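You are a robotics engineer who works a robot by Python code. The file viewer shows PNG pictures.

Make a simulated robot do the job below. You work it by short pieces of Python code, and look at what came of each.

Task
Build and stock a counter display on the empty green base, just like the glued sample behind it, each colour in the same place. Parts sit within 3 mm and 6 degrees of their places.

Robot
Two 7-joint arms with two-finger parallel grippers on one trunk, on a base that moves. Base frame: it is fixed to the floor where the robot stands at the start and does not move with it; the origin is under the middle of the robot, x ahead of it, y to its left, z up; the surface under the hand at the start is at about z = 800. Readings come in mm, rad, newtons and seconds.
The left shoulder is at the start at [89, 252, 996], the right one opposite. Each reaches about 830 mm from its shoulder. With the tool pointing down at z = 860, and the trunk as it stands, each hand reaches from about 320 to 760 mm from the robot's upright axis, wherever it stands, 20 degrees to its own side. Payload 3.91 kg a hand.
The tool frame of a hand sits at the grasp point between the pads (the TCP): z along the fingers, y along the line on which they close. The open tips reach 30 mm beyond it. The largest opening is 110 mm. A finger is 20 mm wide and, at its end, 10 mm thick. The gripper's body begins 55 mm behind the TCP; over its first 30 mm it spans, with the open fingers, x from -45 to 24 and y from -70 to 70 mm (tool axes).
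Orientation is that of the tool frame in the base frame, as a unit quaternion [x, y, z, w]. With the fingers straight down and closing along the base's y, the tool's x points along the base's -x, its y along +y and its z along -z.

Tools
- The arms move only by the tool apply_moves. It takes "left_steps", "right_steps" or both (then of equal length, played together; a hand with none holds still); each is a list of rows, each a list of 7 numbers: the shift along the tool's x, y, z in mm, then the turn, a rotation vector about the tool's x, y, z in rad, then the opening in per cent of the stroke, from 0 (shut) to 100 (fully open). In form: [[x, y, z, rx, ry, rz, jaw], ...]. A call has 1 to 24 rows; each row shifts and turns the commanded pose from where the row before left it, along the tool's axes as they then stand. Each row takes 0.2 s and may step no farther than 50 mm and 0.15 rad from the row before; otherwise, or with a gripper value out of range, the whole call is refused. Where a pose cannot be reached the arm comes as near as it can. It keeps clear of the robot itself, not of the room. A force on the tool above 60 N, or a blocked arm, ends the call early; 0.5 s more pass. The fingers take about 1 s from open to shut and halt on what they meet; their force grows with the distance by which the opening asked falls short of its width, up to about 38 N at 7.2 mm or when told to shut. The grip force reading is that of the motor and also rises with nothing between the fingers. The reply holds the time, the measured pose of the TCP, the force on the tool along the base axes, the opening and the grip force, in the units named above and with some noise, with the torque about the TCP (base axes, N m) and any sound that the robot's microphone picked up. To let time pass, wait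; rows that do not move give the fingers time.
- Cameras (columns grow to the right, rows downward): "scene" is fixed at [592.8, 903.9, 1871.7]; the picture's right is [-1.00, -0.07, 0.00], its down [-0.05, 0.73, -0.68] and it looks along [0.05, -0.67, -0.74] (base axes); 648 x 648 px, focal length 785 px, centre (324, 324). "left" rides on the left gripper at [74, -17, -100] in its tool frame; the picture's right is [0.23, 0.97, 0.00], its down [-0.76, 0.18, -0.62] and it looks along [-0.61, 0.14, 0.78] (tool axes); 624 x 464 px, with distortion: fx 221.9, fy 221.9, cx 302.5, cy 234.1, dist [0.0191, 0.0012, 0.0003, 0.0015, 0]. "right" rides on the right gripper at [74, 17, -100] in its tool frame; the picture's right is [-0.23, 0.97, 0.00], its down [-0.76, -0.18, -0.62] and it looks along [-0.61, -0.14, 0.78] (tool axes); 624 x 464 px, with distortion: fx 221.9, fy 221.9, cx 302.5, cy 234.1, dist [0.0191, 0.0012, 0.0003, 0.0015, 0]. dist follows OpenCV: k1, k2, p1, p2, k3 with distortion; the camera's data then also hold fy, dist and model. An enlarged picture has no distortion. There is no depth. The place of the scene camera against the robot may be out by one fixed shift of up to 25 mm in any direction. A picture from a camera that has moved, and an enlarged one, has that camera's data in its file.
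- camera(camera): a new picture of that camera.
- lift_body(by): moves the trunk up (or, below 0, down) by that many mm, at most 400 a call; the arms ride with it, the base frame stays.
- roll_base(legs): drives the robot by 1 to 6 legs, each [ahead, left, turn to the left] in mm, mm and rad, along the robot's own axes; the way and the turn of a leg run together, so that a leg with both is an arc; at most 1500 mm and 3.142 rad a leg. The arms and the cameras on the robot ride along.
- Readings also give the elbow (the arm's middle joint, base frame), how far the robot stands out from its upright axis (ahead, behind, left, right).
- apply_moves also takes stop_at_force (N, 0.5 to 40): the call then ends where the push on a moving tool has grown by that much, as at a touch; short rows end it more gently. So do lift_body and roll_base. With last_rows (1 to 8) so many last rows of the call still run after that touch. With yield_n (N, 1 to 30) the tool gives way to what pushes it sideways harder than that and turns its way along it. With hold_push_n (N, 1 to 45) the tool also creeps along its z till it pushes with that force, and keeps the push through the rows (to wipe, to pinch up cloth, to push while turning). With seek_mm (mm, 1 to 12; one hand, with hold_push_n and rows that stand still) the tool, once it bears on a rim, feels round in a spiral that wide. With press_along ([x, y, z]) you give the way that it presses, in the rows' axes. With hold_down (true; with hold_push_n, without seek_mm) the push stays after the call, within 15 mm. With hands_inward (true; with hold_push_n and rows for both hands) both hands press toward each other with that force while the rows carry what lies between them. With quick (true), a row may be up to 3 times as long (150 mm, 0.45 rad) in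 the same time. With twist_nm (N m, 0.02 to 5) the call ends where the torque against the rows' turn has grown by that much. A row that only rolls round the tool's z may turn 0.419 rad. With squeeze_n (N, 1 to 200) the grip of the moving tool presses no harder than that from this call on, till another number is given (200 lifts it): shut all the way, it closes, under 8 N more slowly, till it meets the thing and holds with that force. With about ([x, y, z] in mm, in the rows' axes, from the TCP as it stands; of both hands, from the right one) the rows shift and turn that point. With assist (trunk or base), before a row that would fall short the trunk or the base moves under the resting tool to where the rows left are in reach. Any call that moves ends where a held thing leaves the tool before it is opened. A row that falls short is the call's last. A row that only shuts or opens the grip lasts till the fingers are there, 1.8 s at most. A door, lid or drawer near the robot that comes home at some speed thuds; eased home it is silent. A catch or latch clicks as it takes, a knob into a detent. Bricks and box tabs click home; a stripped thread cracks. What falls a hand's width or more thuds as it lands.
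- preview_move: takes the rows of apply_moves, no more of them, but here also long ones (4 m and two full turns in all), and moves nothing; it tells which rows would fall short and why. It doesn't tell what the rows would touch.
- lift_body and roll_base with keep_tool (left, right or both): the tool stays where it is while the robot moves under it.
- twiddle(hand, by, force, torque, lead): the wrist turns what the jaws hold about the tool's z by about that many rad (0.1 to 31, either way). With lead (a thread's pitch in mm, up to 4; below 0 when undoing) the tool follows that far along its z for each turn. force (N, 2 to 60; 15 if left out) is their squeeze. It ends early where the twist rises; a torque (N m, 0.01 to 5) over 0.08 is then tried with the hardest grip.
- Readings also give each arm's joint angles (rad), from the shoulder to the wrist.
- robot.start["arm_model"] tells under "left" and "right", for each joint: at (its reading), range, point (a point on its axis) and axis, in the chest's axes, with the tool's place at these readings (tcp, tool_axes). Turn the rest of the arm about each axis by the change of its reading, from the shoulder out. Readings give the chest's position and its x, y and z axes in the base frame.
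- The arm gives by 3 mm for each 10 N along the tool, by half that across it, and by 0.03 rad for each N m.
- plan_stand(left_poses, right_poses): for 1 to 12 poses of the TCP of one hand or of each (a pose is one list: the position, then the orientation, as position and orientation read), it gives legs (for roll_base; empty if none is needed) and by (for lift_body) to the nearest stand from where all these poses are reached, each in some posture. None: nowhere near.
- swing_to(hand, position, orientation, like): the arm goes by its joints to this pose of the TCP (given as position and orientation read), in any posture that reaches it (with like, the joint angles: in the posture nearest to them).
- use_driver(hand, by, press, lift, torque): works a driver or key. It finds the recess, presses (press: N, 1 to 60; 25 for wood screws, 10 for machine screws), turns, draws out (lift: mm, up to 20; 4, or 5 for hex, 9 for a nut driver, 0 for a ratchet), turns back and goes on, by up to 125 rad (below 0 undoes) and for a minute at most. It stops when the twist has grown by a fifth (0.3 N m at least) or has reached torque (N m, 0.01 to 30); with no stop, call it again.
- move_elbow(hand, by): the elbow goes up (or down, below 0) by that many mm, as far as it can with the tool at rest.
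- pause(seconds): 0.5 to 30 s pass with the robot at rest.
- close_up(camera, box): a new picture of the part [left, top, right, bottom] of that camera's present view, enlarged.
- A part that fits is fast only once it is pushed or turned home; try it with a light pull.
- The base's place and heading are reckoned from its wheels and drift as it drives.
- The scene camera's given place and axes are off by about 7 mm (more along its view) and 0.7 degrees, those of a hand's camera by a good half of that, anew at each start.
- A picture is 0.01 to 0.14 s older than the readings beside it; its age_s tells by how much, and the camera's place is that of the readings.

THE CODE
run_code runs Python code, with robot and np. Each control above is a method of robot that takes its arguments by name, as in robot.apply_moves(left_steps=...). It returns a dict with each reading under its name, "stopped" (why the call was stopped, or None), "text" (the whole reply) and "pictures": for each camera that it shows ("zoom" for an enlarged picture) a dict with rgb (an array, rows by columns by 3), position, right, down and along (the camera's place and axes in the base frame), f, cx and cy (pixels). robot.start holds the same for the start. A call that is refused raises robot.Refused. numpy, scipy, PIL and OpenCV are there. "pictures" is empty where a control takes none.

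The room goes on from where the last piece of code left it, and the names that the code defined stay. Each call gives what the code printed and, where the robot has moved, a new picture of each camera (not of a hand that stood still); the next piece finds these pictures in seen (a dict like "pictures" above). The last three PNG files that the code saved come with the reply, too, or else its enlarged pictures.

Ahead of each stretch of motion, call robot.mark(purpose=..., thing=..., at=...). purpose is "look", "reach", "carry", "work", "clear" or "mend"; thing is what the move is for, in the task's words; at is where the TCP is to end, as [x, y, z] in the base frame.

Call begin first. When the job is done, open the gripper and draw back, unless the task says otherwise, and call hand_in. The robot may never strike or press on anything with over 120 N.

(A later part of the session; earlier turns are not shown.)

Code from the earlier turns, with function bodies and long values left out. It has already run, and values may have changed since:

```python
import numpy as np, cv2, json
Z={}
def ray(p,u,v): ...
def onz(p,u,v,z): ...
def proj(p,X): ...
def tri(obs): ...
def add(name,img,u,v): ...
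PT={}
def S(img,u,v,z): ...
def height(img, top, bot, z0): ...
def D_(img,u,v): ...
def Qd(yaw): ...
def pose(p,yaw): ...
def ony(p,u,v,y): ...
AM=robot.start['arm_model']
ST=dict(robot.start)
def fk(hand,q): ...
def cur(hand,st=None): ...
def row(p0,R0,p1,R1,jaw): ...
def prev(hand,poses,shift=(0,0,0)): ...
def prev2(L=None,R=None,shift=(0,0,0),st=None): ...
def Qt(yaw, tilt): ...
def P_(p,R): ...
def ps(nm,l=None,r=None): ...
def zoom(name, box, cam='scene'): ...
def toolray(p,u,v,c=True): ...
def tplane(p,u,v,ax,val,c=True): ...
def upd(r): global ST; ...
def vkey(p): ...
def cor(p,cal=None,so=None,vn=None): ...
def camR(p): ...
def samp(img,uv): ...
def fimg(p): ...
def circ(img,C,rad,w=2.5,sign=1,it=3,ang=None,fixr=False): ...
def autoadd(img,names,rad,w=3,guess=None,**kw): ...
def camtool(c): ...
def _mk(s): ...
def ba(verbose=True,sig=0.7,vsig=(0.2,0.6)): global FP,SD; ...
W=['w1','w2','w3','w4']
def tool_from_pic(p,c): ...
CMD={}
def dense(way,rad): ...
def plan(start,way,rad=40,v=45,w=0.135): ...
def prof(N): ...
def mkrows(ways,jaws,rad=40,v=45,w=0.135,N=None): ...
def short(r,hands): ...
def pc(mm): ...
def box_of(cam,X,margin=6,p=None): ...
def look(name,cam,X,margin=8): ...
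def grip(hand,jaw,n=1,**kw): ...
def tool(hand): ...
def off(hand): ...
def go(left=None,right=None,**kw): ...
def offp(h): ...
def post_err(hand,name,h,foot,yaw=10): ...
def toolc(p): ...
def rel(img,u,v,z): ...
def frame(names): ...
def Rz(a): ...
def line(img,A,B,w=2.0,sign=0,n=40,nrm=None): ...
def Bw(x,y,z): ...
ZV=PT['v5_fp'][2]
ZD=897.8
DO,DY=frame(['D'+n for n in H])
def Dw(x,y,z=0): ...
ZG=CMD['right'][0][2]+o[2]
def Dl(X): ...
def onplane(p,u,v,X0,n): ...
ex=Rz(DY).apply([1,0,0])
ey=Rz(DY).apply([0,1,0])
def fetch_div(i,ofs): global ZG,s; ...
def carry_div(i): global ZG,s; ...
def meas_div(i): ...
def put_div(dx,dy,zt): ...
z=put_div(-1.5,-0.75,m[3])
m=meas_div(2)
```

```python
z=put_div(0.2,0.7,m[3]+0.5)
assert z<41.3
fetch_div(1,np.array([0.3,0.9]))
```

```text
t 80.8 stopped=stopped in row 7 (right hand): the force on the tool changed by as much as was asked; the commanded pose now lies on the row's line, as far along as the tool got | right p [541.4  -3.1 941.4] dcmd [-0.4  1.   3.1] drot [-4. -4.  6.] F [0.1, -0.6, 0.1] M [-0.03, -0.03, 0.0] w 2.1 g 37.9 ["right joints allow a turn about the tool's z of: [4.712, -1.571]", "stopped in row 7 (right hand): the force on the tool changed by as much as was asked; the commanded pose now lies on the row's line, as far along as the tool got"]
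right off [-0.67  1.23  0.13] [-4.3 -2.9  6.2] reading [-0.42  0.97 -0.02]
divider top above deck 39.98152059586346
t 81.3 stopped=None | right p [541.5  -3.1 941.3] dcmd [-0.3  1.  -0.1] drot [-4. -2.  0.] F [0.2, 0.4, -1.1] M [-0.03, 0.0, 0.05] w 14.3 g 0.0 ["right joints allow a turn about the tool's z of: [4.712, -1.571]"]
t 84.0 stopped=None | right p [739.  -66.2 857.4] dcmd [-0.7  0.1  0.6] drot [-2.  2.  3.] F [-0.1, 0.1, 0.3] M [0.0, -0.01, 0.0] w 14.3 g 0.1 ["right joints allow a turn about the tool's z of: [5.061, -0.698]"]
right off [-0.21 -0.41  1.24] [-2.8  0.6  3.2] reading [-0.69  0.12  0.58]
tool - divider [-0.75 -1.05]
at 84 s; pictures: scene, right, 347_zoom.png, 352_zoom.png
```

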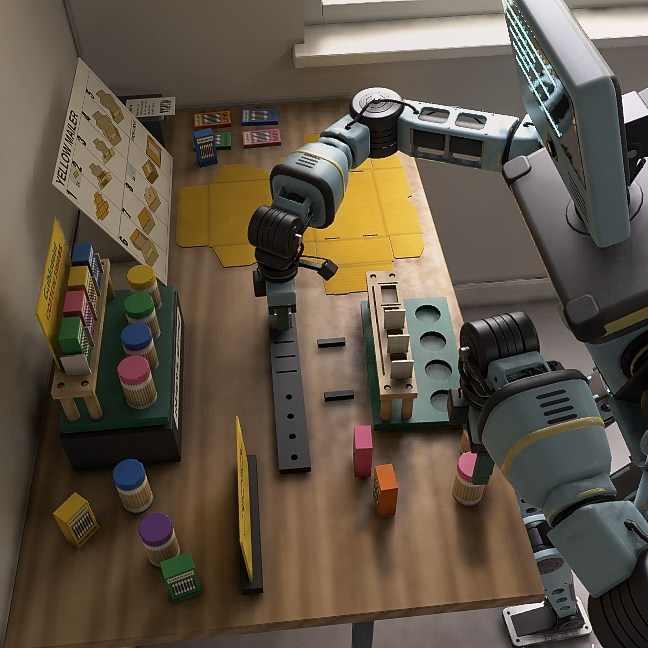

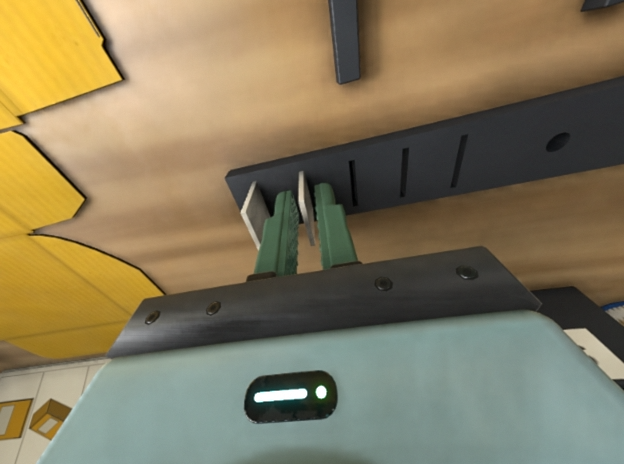

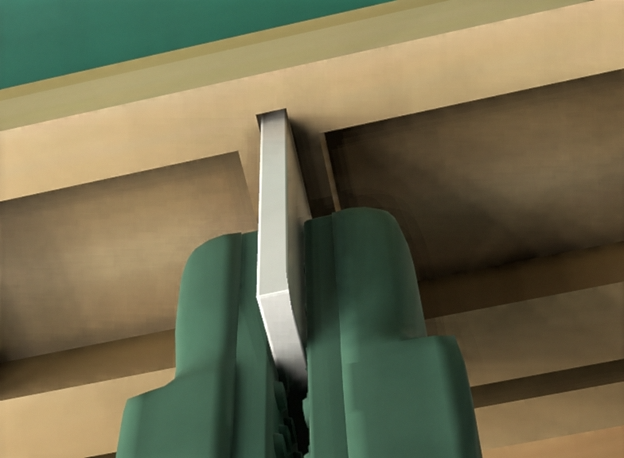

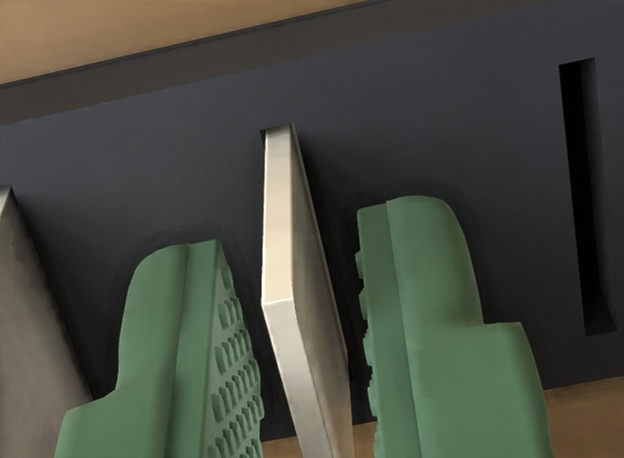

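```python
carry_div(1); m=meas_div(1)
```

```text
right off [-0.21 -0.41  1.24] [-2.8  0.6  3.2] reading [-0.69  0.12  0.58]
t 84.5 stopped=None | right p [739.6 -67.5 857.7] dcmd [-0.1 -1.2  0.9] drot [-2. -0.  3.] F [0.0, 0.8, -0.1] M [-0.01, 0.02, 0.01] w 2.1 g 37.2 ["right joints allow a turn about the tool's z of: [5.061, -0.698]"]
right off [-0.16 -0.47  1.78] [-2.3  0.   3. ] reading [-0.09 -1.18  0.88]
tcp z at grip 857.9431430458634
t 87.2 stopped=None | right p [549.9 -58.6 959.1] dcmd [ 1.8 -1.2  1.9] drot [-6.  2.  2.] F [0.1, 0.1, -0.7] M [0.0, -0.02, 0.01] w 2.0 g 38.0 ["right joints allow a turn about the tool's z of: [4.538, -1.396]"]
right off [0.57 0.49 0.13] [-0.6 -0.9  1.7] reading [ 1.76 -1.2   1.86]
tool [-6.56 -0.57 59.58] [-0.58 -0.95 -0.09]
slot end (array([-0.43, -0.39]), 1.0) sides (array([0.64, 0.64]), 1.0) (array([0.64, 0.64]), 1.0)
scene divider edges (array([2.11, 2.08]), 1.0) (array([2.3 , 2.23]), 0.95)
at 87 s; pictures: scene, right, 360_zoom.png, 362_zoom.png
```

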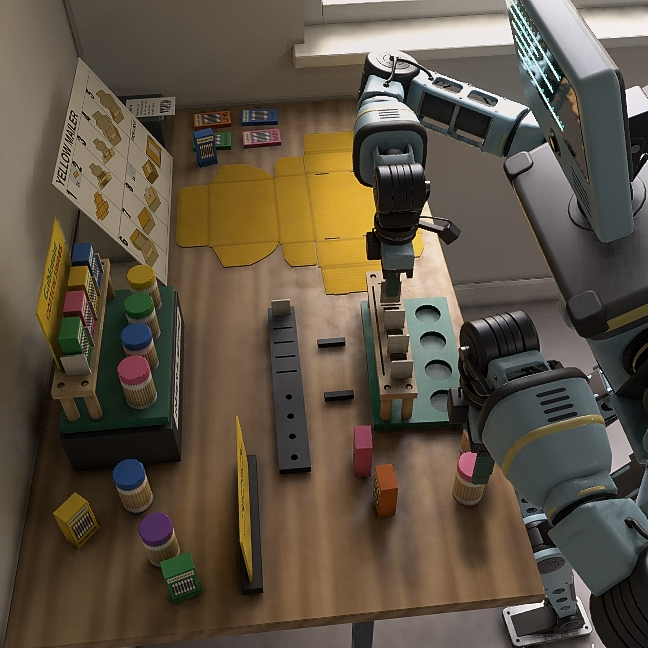

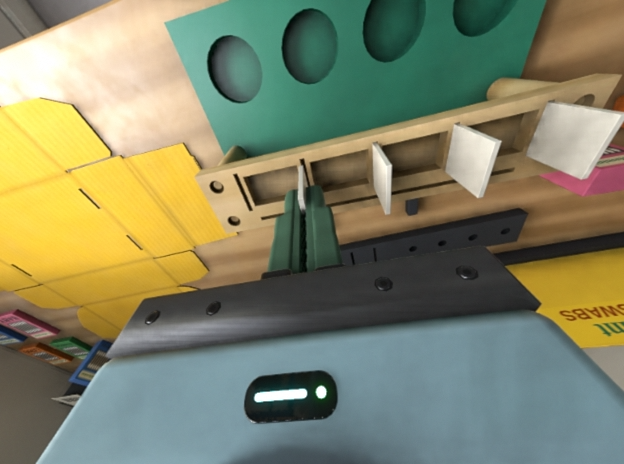

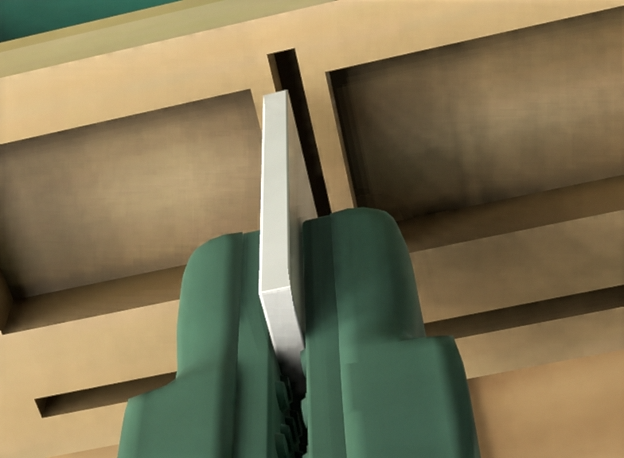

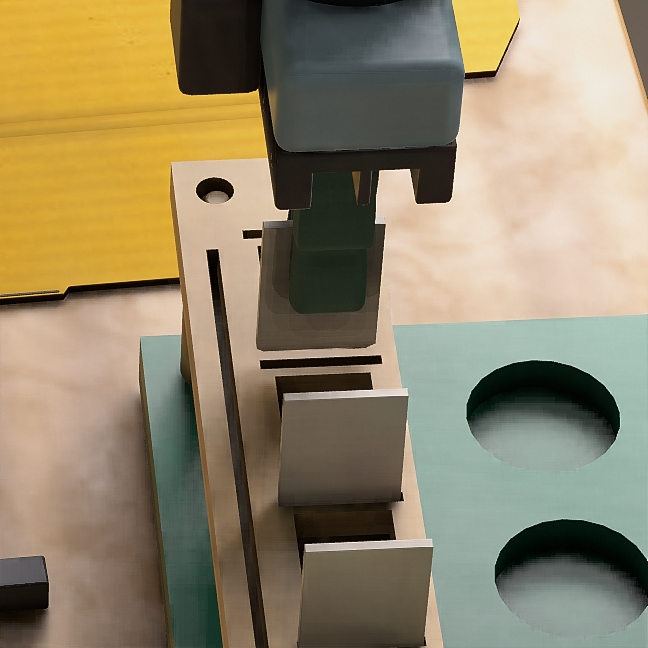

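```python
z=put_div(-1.85,1.0,m[3]+0.5)
assert z<41.3
fetch_div(0,np.array([0.0,0.3]))
```

```text
t 89.0 stopped=stopped in row 7 (right hand): the force on the tool changed by as much as was asked; the commanded pose now lies on the row's line, as far along as the tool got | right p [546.5 -56.6 942.6] dcmd [0.3 0.  3.8] drot [-6.  2.  2.] F [-0.2, -0.7, 0.0] M [-0.06, -0.01, 0.01] w 2.0 g 37.9 ["right joints allow a turn about the tool's z of: [4.538, -1.396]", "stopped in row 7 (right hand): the force on the tool changed by as much as was asked; the commanded pose now lies on the row's line, as far along as the tool got"]
right off [-0.41  1.77  0.49] [-2.9 -0.5  2.7] reading [ 0.32  0.03 -0.77]
divider top above deck 40.311224136673786
t 89.6 stopped=None | right p [546.6 -56.6 942.5] dcmd [ 0.4  0.  -0.9] drot [-6.  2.  2.] F [-0.7, -0.2, 0.5] M [0.0, 0.01, -0.04] w 14.0 g 0.0 ["right joints allow a turn about the tool's z of: [4.538, -1.396]"]
t 92.3 stopped=None | right p [ 746.3 -100.3  856.6] dcmd [ 0.4 -1.2 -0.2] drot [ 2. -4. -1.] F [0.1, 0.4, 0.4] M [0.0, 0.03, 0.02] w 14.0 g 0.0 ["right joints allow a turn about the tool's z of: [5.236, -0.698]"]
right off [-1.02 -0.1   0.31] [ 1.5 -4.4 -2.3] reading [ 0.42 -1.18 -0.22]
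tool - divider [-0.3  -0.94]
at 92 s; pictures: scene, right, 369_zoom.png, 374_zoom.png
```

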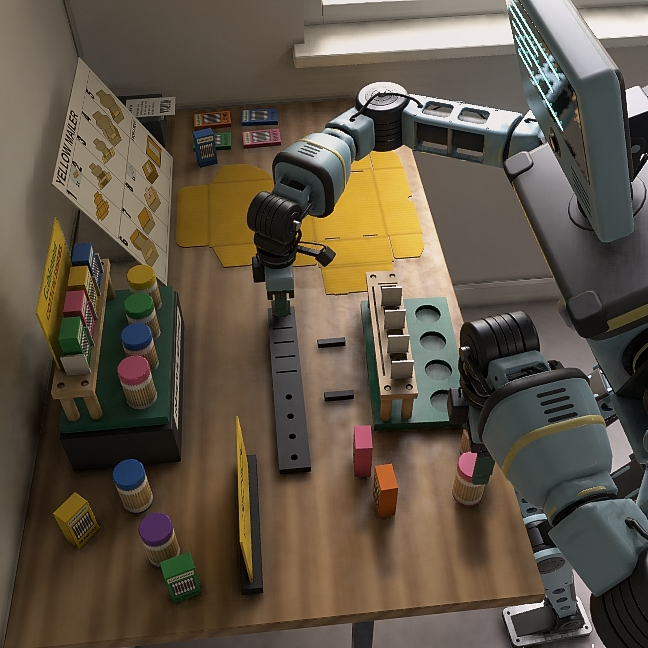

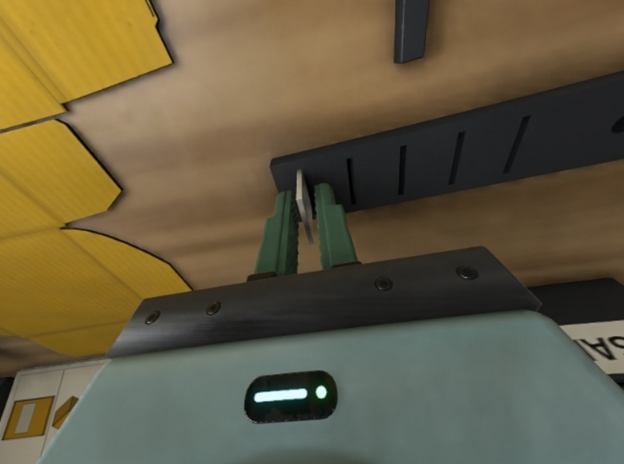

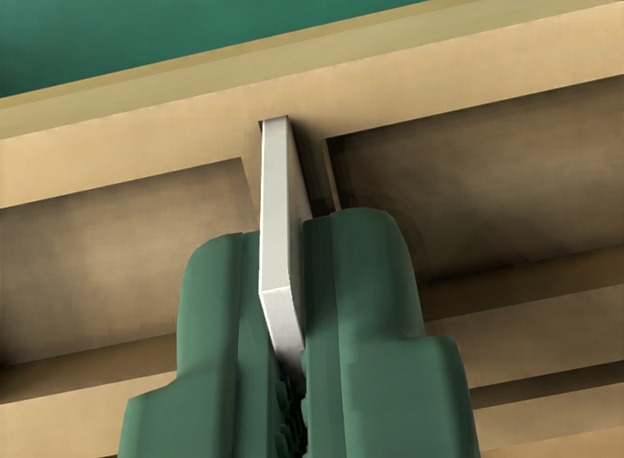

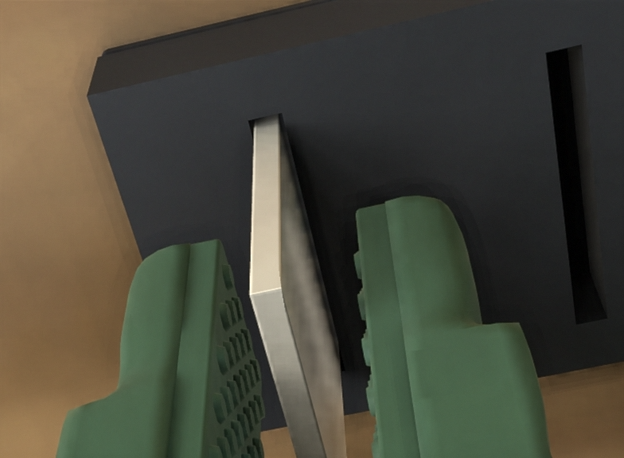

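```python
carry_div(0); m=meas_div(0)
```

```text
right off [-1.02 -0.1   0.31] [ 1.5 -4.4 -2.3] reading [ 0.42 -1.18 -0.22]
t 92.8 stopped=None | right p [ 746.3 -100.6  856.5] dcmd [ 0.4 -1.5 -0.3] drot [ 2. -4. -1.] F [-0.5, -0.3, 0.6] M [0.01, 0.0, -0.01] w 2.3 g 37.6 ["right joints allow a turn about the tool's z of: [5.236, -0.698]"]
right off [-1.02 -0.34  0.21] [ 1.3 -4.4 -2.6] reading [ 0.42 -1.48 -0.32]
tcp z at grip 856.8152211124262
t 95.4 stopped=None | right p [ 553.7 -110.9  956.7] dcmd [-0.9 -0.9  0.6] drot [-4.  6.  8.] F [0.7, -0.1, 0.2] M [0.01, -0.02, 0.01] w 2.3 g 37.9 ["right joints allow a turn about the tool's z of: [4.712, -1.396]"]
right off [-0.7   0.85  0.68] [-4.4  4.6  3.4] reading [-0.87 -0.9   0.58]
tool [-7.78 -0.06 58.99] [-4.4   4.57  1.67]
slot end (array([-0.14, -0.13]), 1.0) sides (array([0.18, 0.17]), 1.0) (array([0.22, 0.23]), 1.0)
scene divider edges (array([-0.04,  0.05]), 1.0) (array([0.16, 0.3 ]), 1.0)
at 95 s; pictures: scene, right, 382_zoom.png, 384_zoom.png
```

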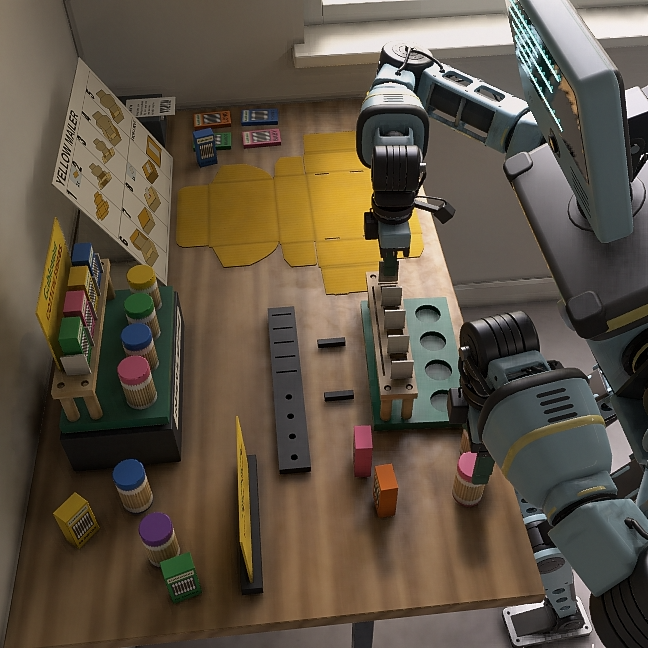

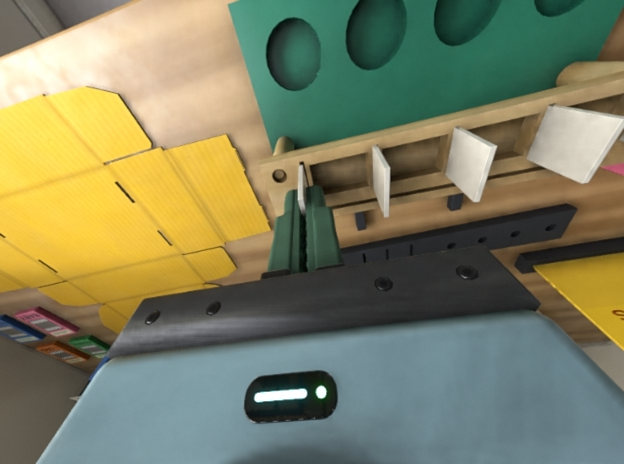

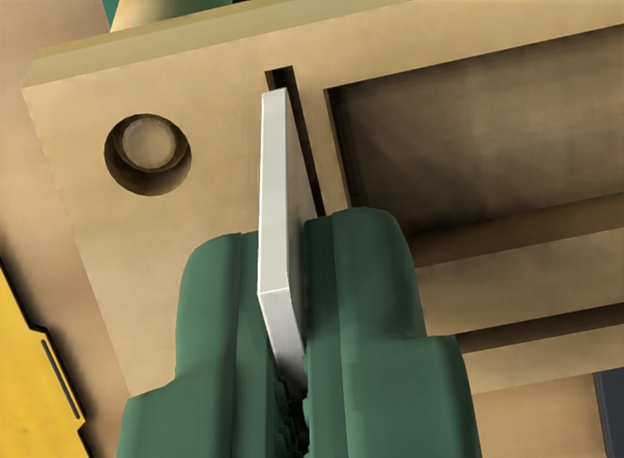

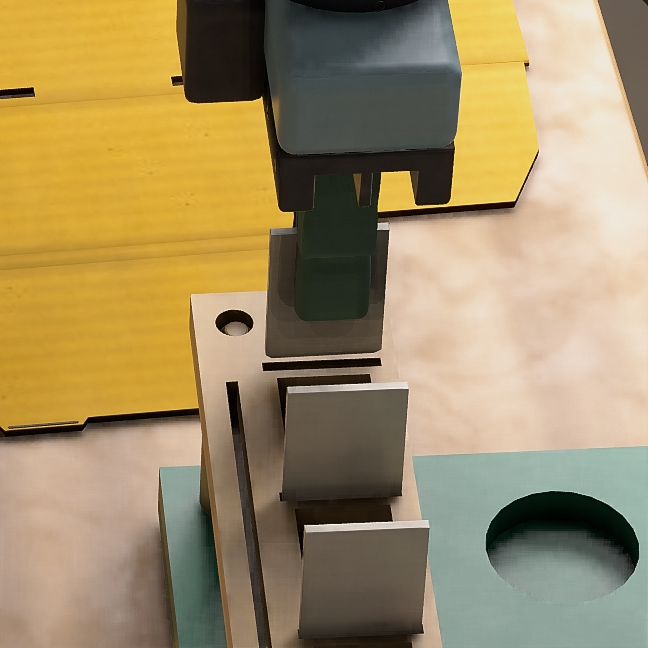

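```python
z=put_div(-0.1,0.4,m[3]+0.3)
assert z<41.3
robot.mark(purpose='clear',thing='divider',at=(CMD['right'][0]+[0,0,45]).tolist())
grip('right',pc(14))
ZT=PT['pkb'][2]; ZU=PT['tub_g'][2]; ZX=PT['pk1'][2]; print('table',ZT,'tub top',ZU,'box top',ZX)
YT=S('ytub',303,143,ZU); BT=S('goodsA',450,121,ZU); UT=S('goodsB',208,158,ZU); print('yellow',YT,'blue',BT,'purple',UT,PT['tub_g'],PT['tub_p'])
print('table end',S('ytub',415,157,ZT),S('ytub',0,182,ZT),S('far',40,258,ZT))
q=cor(Z['far'])
# sill: left end runs square to the wall; find its height from the wall plane
A=S('ytub',415,157,ZT);B=S('far',40,258,ZT); n=np.cross(B-A,[0,0,1]); n/=np.linalg.norm(n); n*=np.sign(n[1])
for gap in (0,20,50):
    w0=onplane(q,358,82,A-n*gap,n); fr=onz(q,367,113,w0[2]); print(gap,'sill at wall',w0,'front',fr,'sticks out from table end',(fr-A)@n)
zoom('wall',[250,0,520,140])
```

```text
t 97.4 stopped=stopped in row 7 (right hand): the force on the tool changed by as much as was asked; the commanded pose now lies on the row's line, as far along as the tool got | right p [ 554.5 -109.7  941.7] dcmd [ 0.1 -0.1  4.4] drot [-4.  4.  8.] F [-1.0, 0.7, -0.1] M [-0.02, -0.01, -0.01] w 2.3 g 38.0 ["right joints allow a turn about the tool's z of: [4.712, -1.396]", "stopped in row 7 (right hand): the force on the tool changed by as much as was asked; the commanded pose now lies on the row's line, as far along as the tool got"]
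right off [ 0.5   1.2  -0.21] [-4.1  2.3  6.1] reading [ 0.07 -0.08  0.13]
divider top above deck 39.739911634629834
t 97.9 stopped=None | right p [ 554.5 -109.7  941.7] dcmd [ 0.1 -0.1  0.1] drot [-4.  4. -4.] F [0.4, -1.7, 0.3] M [0.0, -0.03, 0.03] w 13.8 g 0.0 ["right joints allow a turn about the tool's z of: [4.712, -1.396]"]
table 800.9377444978788 tub top 881.8095886573261 box top 879.2990692335923
yellow [ 592.88 -750.01  881.81] blue [923.73 291.44 881.81] purple [865.15 374.78 881.81] [407.42 167.1  881.81] [421.75 245.15 881.83]
table end [ 546.11 -875.21  800.94] [ 721.09 -846.51  800.94] [1088.43 -783.47  800.94]
0 sill at wall [ 794.38 -833.21  953.92] front [ 781.32 -780.68  953.92] sticks out from table end 53.970362727352786
20 sill at wall [ 796.87 -853.07  943.33] front [ 783.65 -799.94  943.33] sticks out from table end 34.59552814253117
50 sill at wall [ 800.6  -882.86  927.45] front [ 787.16 -828.82  927.45] sticks out from table end 5.533276265298544
at 98 s; pictures: scene, right, 391_zoom.png, 393_zoom.png
```

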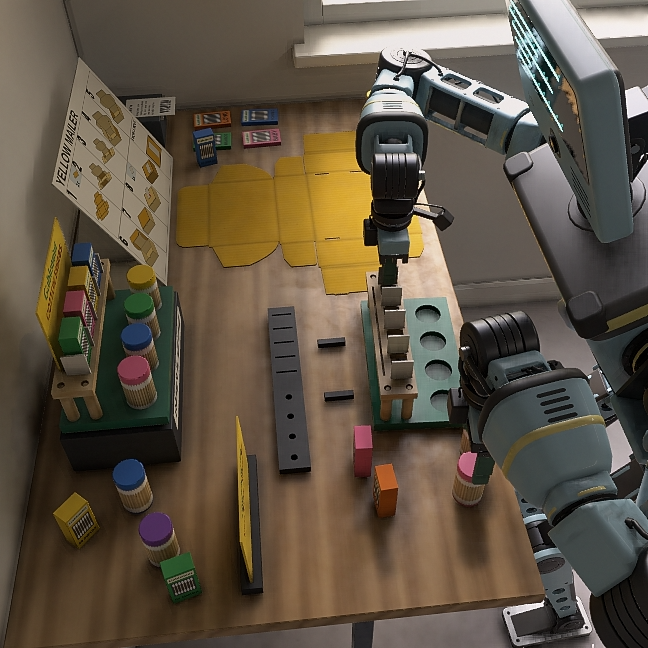

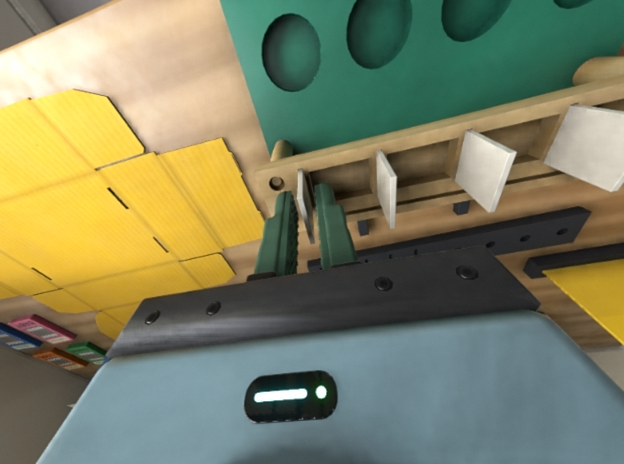

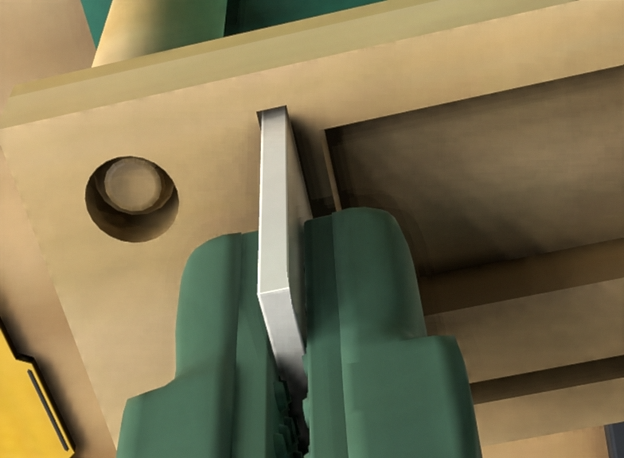

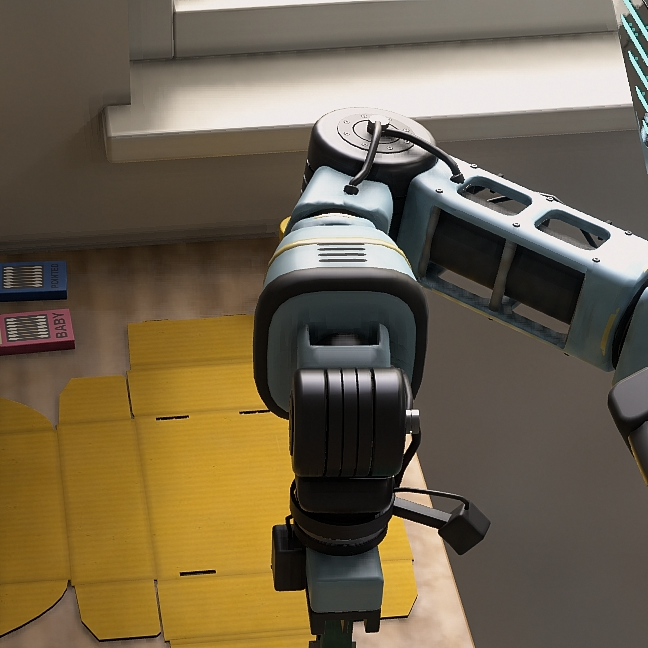

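```python
sc0=dict(robot.start['pictures']['scene'],cam='scene'); q0=cor(sc0)
f=onz(q0,490,305,0); print('baseboard foot',f,(f-A)@n)
Wl=[PT[w] for w in W]
print([w.round(1).tolist() for w in Wl])
def tubway(T,y0,Wp,y1,t=0):
    return [(T+[0,0,70],Qt(y0,t)),(T+[0,0,3],Qt(y0,t)),(T+[0,0,110],Qt(y0,t)),(Wp+[0,0,150],Qt(y1,t)),(Wp+[0,0,72],Qt(y1,t))]
c=CMD['right'][0]
for y0,y1,t in [(-80,-83,0),(-60,-83,0),(-60,-60,0),(-45,-45,0),(-60,7,0),(-70,-83,15)]:
    print('yellow',y0,y1,t,prev2(None,[(c+[0,0,50],Qd(DY))]+tubway(YT,y0,Wl[0],y1,t))[:230])
park=[(c+[0,0,50],Qd(DY)),([560,-450,1000],Qd(-40))]
for nm,T,Wp in (('green',PT['tub_g'],Wl[1]),('pink',PT['tub_p'],Wl[3])):
    for y0,y1 in [(-83,-83),(-40,-83),(-60,-60),(-30,-30),(7,7),(60,60)]:
        print(nm,y0,y1,prev2([cur('left')]+tubway(T,y0,Wp,y1),park)[:230])
```

```text
baseboard foot [ 194.15 -942.93    0.  ] -8.071978803500535
[[478.1, -111.2, 821.8], [470.1, -45.8, 821.8], [462.0, 19.6, 821.8], [453.9, 85.1, 821.8]]
yellow -80 -83 0 right hand would fall short: row 5, 6 (row 5: joint 4 at its end (1 is at the shoulder); short by 163.0 mm and 0.017 rad; the last pose is in reach with the trunk moved by 50.0 mm; with assist the robot looks for a place from whic
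yellow -60 -83 0 right hand would fall short: row 5, 6 (row 5: joint 4 at its end (1 is at the shoulder); short by 163.0 mm and 0.105 rad; the last pose is in reach with the trunk moved by 50.0 mm; with assist the robot looks for a place from whic
yellow -60 -60 0 right hand would fall short: row 5, 6 (row 5: joint 4 at its end (1 is at the shoulder); short by 163.0 mm and 0.0 rad; the last pose is in reach with the trunk moved by 50.0 mm; with assist the robot looks for a place from which 
yellow -45 -45 0 right hand would fall short: row 5, 6 (row 5: joint 4 at its end (1 is at the shoulder); short by 163.0 mm and 0.0 rad; the last pose is in reach with the trunk moved by 50.0 mm; with assist the robot looks for a place from which 
yellow -60 7 0 right hand would fall short: row 5, 6 (row 5: joint 4 at its end (1 is at the shoulder); short by 163.0 mm and 0.279 rad; the last pose is in reach with the trunk moved by 50.0 mm; with assist the robot looks for a place from whic
yellow -70 -83 15 right hand would fall short: row 5, 6 (row 5: joint 4 at its end (1 is at the shoulder); short by 221.0 mm and 0.07 rad; another posture of the arm reaches the last pose; with assist the robot looks for a place from which the rows
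green -83 -83 left hand would fall short: row 3, 4 (row 3: joint 4 at its end (1 is at the shoulder); short by 56.0 mm and 0.0 rad; the last pose is in reach with the trunk moved by -50.0 mm; with assist the robot looks for a place from which t
green -40 -83 left hand would fall short: row 3, 4 (row 3: joint 4 at its end (1 is at the shoulder); short by 56.0 mm and 0.0 rad; the last pose is in reach with the trunk moved by -50.0 mm; with assist the robot looks for a place from which t
green -60 -60 left hand would fall short: row 3, 4 (row 3: joint 4 at its end (1 is at the shoulder); short by 56.0 mm and 0.0 rad; the last pose is in reach with the trunk moved by -50.0 mm; with assist the robot looks for a place from which t
green -30 -30 left hand would fall short: row 3, 4 (row 3: joint 4 at its end (1 is at the shoulder); short by 56.0 mm and 0.0 rad; the last pose is in reach with the trunk moved by -50.0 mm; with assist the robot looks for a place from which t
green 7 7 left hand would fall short: row 3, 4, 5 (row 3: joint 4 at its end (1 is at the shoulder); short by 56.0 mm and 0.0 rad; the last pose is in reach with the trunk moved by -50.0 mm; with assist the robot looks for a place from whic
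green 60 60 left hand would fall short: row 3, 4 (row 3: joint 4 at its end (1 is at the shoulder); short by 56.0 mm and 0.0 rad; the last pose is in reach with the trunk moved by -50.0 mm; with assist the robot looks for a place from which t
pink -83 -83 left hand would fall short: row 2, 3, 4 (row 2: joint 4 at its end (1 is at the shoulder); short by 8.0 mm and 0.14 rad; another posture of the arm reaches the last pose; with assist the robot looks for a place from which the rows
pink -40 -83 left hand would fall short: row 2, 3, 4 (row 2: joint 4 at its end (1 is at the shoulder); short by 11.0 mm and 0.105 rad; another posture of the arm reaches the last pose; with assist the robot looks for a place from which the ro
pink -60 -60 left hand would fall short: row 2, 3, 4 (row 2: joint 4 at its end (1 is at the shoulder); short by 8.0 mm and 0.087 rad; another posture of the arm reaches the last pose; with assist the robot looks for a place from which the row
pink -30 -30 left hand would fall short: row 2, 3, 4 (row 2: joint 4 at its end (1 is at the shoulder); short by 12.0 mm and 0.087 rad; another posture of the arm reaches the last pose; with assist the robot looks for a place from which the ro
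pink 7 7 left hand would fall short: row 2, 3, 4 (row 2: joint 4 at its end (1 is at the shoulder); short by 12.0 mm and 0.0 rad; another posture of the arm reaches the last pose; with assist the robot looks for a place from which the rows
pink 60 60 left hand would fall short: row 2, 3, 4 (row 2: joint 4 at its end (1 is at the shoulder); short by 12.0 mm and 0.14 rad; another posture of the arm reaches the last pose; with assist the robot looks for a place from which the row
at 98 s; pictures: scene
```

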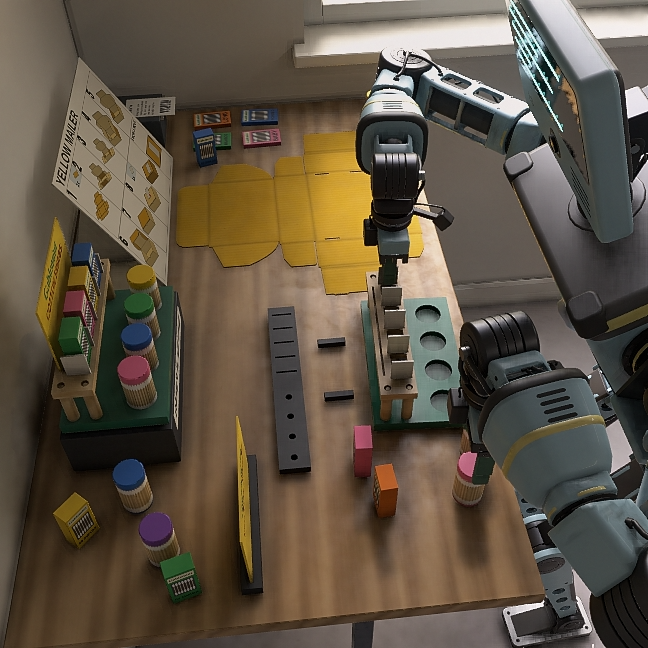

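```python
for hnd in ('left','right'):
    q=list(AM[hnd]['at'])
    for q4 in (2.513,2.4,0.3,0.035):
        q[3]=q4; _,_,pts=fk(hnd,q); print(hnd,q4,np.linalg.norm(pts[5]-pts[1]).round(1),end='; ')
    print()
CH=np.array(ST['chest axes']).T; CP=np.array(ST['chest position']); print(CH@[20,252,0]+CP,CH@[20,-252,0]+CP)
# emulate +100 of trunk: shoulder 97 higher, 13 further back
sh=(-13,-2,97)
for y0,y1 in [(-70,-83),(-60,-60)]:
    wy=[(c+[0,0,50],Qd(DY)),(np.array([593,-750,985.])-sh,Qd(y0)),([590,-300,1050],Qd(y1)),(Wl[0]+[0,-60,130],Qd(y1)),(Wl[0]+[0,0,100],Qd(y1)),(Wl[0]+[0,0,72],Qd(y1))]
    wy=[(np.array(p,float)+(sh if i<2 else 0),R) for i,(p,R) in enumerate(wy)]
    print(y0,y1,prev2(None,wy,shift=sh)[:230])
for nm,T,Wp in (('green',PT['tub_g'],Wl[1]),('pink',PT['tub_p'],Wl[3])):
    for y0,y1 in [(-83,-83),(-50,-50),(7,7)]:
        wy=[(T+[0,0,60],Qd(y0)),(T+[0,0,3],Qd(y0)),(T+[0,0,50],Qd(y0)),(Wp+[0,0,110],Qd(y1)),(Wp+[0,0,72],Qd(y1))]
        print(nm,y0,y1,prev2([(cur('left')[0]+sh,cur('left')[1])]+wy,[(np.array(p,float)+sh,R) for p,R in park],shift=sh)[:230])
```

```text
left 2.513 256.0; left 2.4 288.8; left 0.3 641.8; left 0.035 640.9; 
right 2.513 256.1; right 2.4 288.8; right 0.3 641.8; right 0.035 641.0; 
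[ 174.55  264.22 1090.18] [ 268.14 -231.01 1090.18]
-70 -83 right hand would fall short: row 4, 5 (row 4: joint 4 at its end (1 is at the shoulder); short by 51.0 mm and 0.0 rad; another posture of the arm reaches the last pose; with assist the robot looks for a place from which the rows a
-60 -60 right hand would fall short: row 4, 5 (row 4: joint 4 at its end (1 is at the shoulder); short by 51.0 mm and 0.0 rad; another posture of the arm reaches the last pose; with assist the robot looks for a place from which the rows a
green -83 -83 every row is in reach
green -50 -50 every row is in reach
green 7 7 every row is in reach
pink -83 -83 every row is in reach
pink -50 -50 every row is in reach
pink 7 7 every row is in reach
at 98 s; pictures: scene
```

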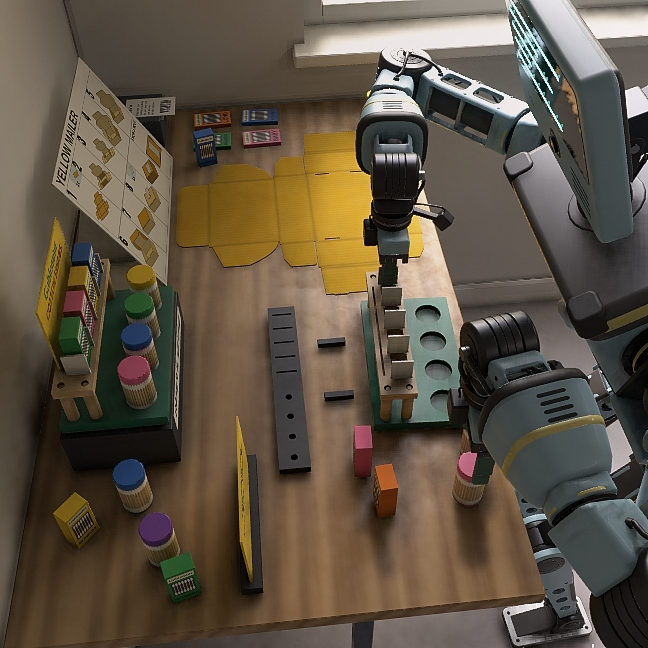

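```python
sh=np.array([-18,-3,131.])
wy=[(c+[0,0,50]+sh,Qd(DY)),(np.array([593,-750,1020.]),Qd(-75)),([560,-300,960],Qd(-83)),([487,-185,925],Qd(-83)),(Wl[0]+[0,0,100],Qd(-83)),(Wl[0]+[0,0,72],Qd(-83))]
print(prev2(None,wy,shift=sh)[:230])
robot.mark(purpose='reach',thing='yellow tub',at=(YT+[0,0,3]).tolist())
way=[(c+[0,0,55],CMD['right'][1]),([590,-330,995],Qd(-25)),(YT+[0,25,85],Qd(-72)),(YT+[0,0,50],Qd(-75))]
r=go(right=way,jr=lambda p,s: pc(14) if s<1 else pc(66),rad=[20,80,25],v=48,w=0.145)
offp('right')
look('R20','right',[YT,YT-[0,0,80]],32)
```

```text
every row is in reach
t 101.8 stopped=None | right p [ 592.6 -750.8  931.7] dcmd [-0.3 -0.8 -0.1] drot [3. 0. 2.] F [0.7, -0.3, 1.7] M [-0.01, 0.01, -0.01] w 66.0 g 0.0 ["right joints allow a turn about the tool's z of: [5.411, -0.524]"]
right off [-1.63 -0.92  0.05] [0.5 1.6 1.1] reading [-0.28 -0.79 -0.11]
at 102 s; pictures: scene, right, 428_zoom.png
```

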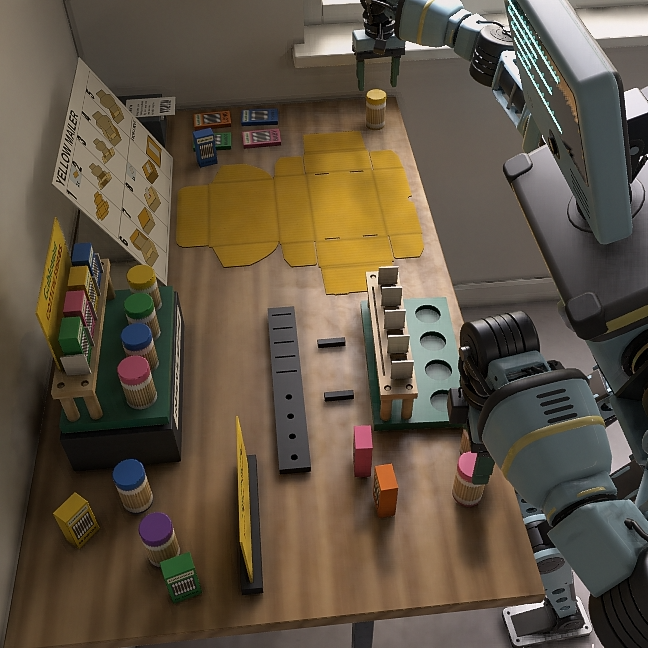

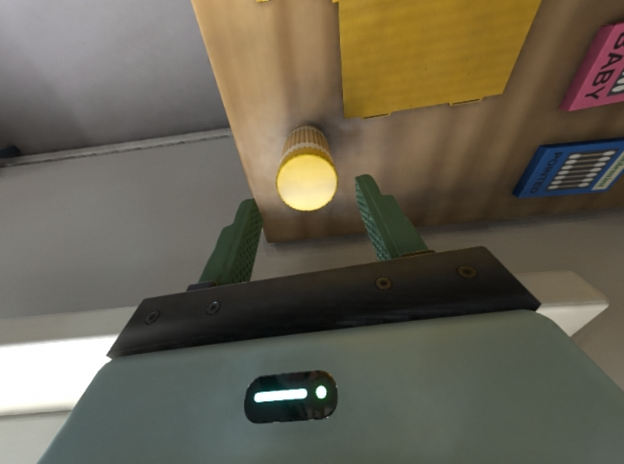

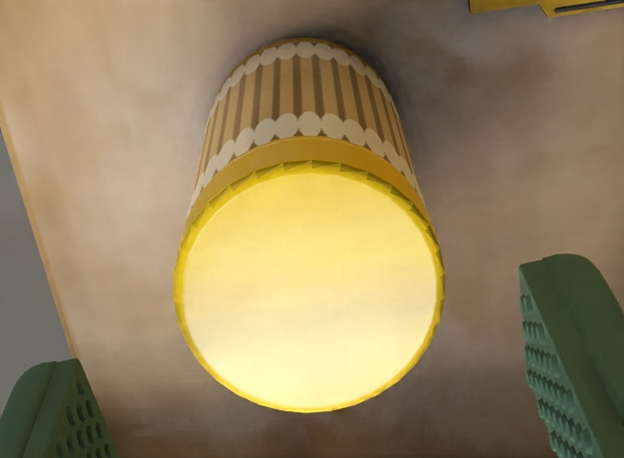

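```python
T=toolc(Z['R20']); 
o1=circ('R20',onz(cor(Z['R20']),309,291,ZU),22,w=2.5,sign=-1); print('inner rim',o1,o1[0]-T[0])
look('S20','scene',[YT,YT-[0,0,80]],30)
o2=circ('S20',YT,22,w=2,sign=-1); print('scene',o2)
a=proj(cor(Z['R20']),o1[0])[0]; b=proj(cor(Z['S20']),o2[0])[0]
print(tri([(cor(Z['R20']),*a),(cor(Z['S20']),*b)]))
print('lid dia',np.linalg.norm(onz(cor(Z['R20']),174,290,ZU-1.5)-onz(cor(Z['R20']),445,280,ZU-1.5)))
look('L20','left',[PT['tub_g'],PT['tub_p'],PT['tub_g']-[0,0,80]],30)
```

```text
inner rim (array([ 592.14, -749.51,  881.81]), np.float64(22.06473964575652), 0.15957798508023788, np.float64(0.6555555555555556)) [  0.89   1.43 -50.05]
scene (array([ 592.93, -750.15,  881.81]), np.float64(21.859552668571865), 0.18719318610901978, np.float64(0.7777777777777778))
(array([ 592.52, -749.29,  882.3 ]), [0.4013109266578412, 0.4013109266578846])
lid dia 46.20639631996165
at 102 s; pictures: 431_zoom.png, 433_zoom.png
```

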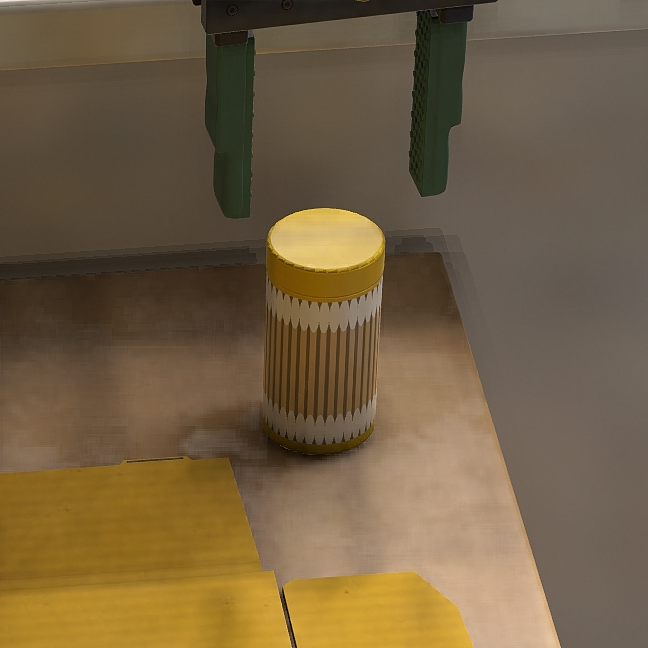

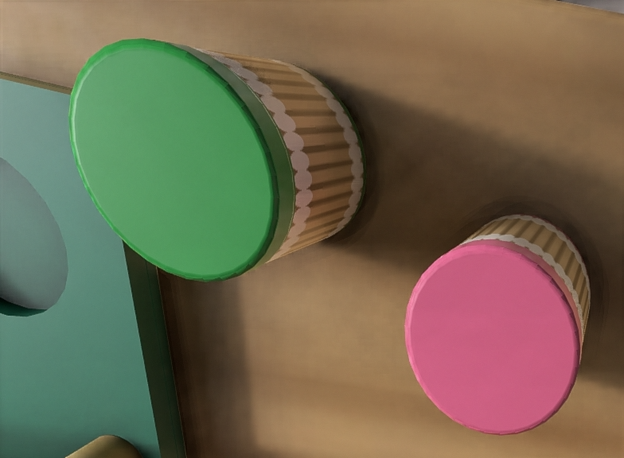

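```python
zoom('R20b',[520,240,624,350],'right')
pf=dict(seen['right'],cam='right',stand=1)
for uv in [(609,305),(570,270),(575,332)]:
    for uv2 in [(367,113),(368,142),(358,82)]:
        X,e=tri([(cor(pf),*uv),(cor(Z['far']),*uv2)])
        if e[0]<8: print(uv,uv2,X,np.round(e,1),'out',(X-A)@n)
print('tub from table end',(YT-A)@n)
```

```text
(609, 305) (367, 113) [ 782.71 -791.96  948.49] [0.7 0.7] out 42.615837021596825
(570, 270) (368, 142) [ 782.67 -789.7   922.08] [0.2 0.2] out 44.85585983479883
(575, 332) (358, 82) [ 794.35 -831.77  950.23] [3.9 3.9] out 1.4273039314753357
tub from table end 115.63760488344457
at 102 s; pictures: 434_zoom.png
```

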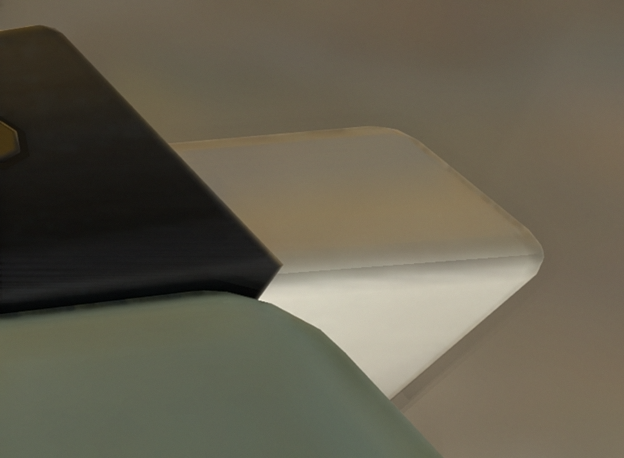

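```python
c=CMD['right'][0]; tg=np.r_[c[:2]+[0.9,1.4],ZU+2]
go(right=[(tg+[0,0,28],Qd(-78)),(tg,Qd(-79))],rad=8,v=22)
o=offp('right'); grip('right',0,squeeze_n=20); o=(o+offp('right'))/2
assert 42<ST['right_grip_width']<48
TB=CMD['right'][0][2]+o[2]-ZT; print('tub bottom below tcp',TB)
zoom('R21',[240,120,370,240],'right')
robot.mark(purpose='carry',thing='yellow tub',at=(Wl[0]+[0,0,72]).tolist())
before={h:(cur(h)[0]+tool(h)[0])/2 for h in CMD}
r=upd(robot.lift_body(by=135)); print(r['text'])
for h in CMD:
    dlt=(cur(h)[0]+tool(h)[0])/2-before[h]; print(h,dlt,(tool(h)[1]*CMD[h][1].inv()).as_rotvec()*1e3)
    CMD[h]=(CMD[h][0]+[0,0,dlt[2]],CMD[h][1])
```

```text
t 103.1 stopped=None | right p [ 593.8 -747.   884.6] dcmd [0.  1.6 0.8] drot [-3. -3.  3.] F [-0.1, 0.4, -0.2] M [0.0, 0.0, -0.03] w 66.0 g 0.1 ["right joints allow a turn about the tool's z of: [5.236, -0.524]"]
right off [0.56 1.49 1.03] [-3.3 -2.   2.5] reading [0.02 1.61 0.79]
t 104.3 stopped=None | right p [ 594.  -747.   884.6] dcmd [0.2 1.6 0.8] drot [-2.  1.  1.] F [0.1, 0.3, 0.1] M [-0.01, 0.01, 0.04] w 44.8 g 18.1 ["right joints allow a turn about the tool's z of: [5.236, -0.524]"]
right off [1.36 2.14 1.68] [-3.8  1.1  2.6] reading [0.22 1.61 0.79]
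tub bottom below tcp 83.94540554844389
time: 106.7
left_position: [435.9, 289.3, 1144.4]
left_orientation: [-0.044, 0.999, 0.0, -0.003]
left_wrist_force: [0.3, 0.7, 0.1]
left_moment: [-0.01, 0.01, -0.01]
left_grip_width: 75.3
left_grasp_force: 0.0
left_joint angles: [1.752, 0.948, -1.166, 2.269, 1.798, -1.869, 1.251]
left_elbow: [294.0, 548.3, 1236.7]
right_position: [595.2, -748.0, 1017.0]
right_orientation: [0.635, 0.772, -0.001, 0.0]
right_wrist_force: [-1.1, -0.8, -0.3]
right_moment: [0.02, 0.01, 0.0]
right_grip_width: 44.8
right_grasp_force: 18.2
right_joint angles: [1.386, 1.37, -1.038, 0.552, -1.723, 1.567, -2.417]
right_elbow: [369.4, -536.6, 1215.3]
trunk travel left (down, up): [-490.0, 24.0]
robot x, y, heading: [152.5, 0.4, 0.183]
stands out: [380.0, 280.0, 578.0, 874.0]
chest position: [155.9, 4.9, 1240.7]
chest axes: [[0.9568, 0.1808, -0.2279], [-0.1857, 0.9826, 0.0002], [0.224, 0.0422, 0.9737]]
left [  0.52  -0.02 133.93] [1.22 7.16 1.31]
right [  0.35  -1.38 132.83] [-3.33  0.04  1.29]
at 107 s; pictures: scene, right, left, 440_zoom.png
```

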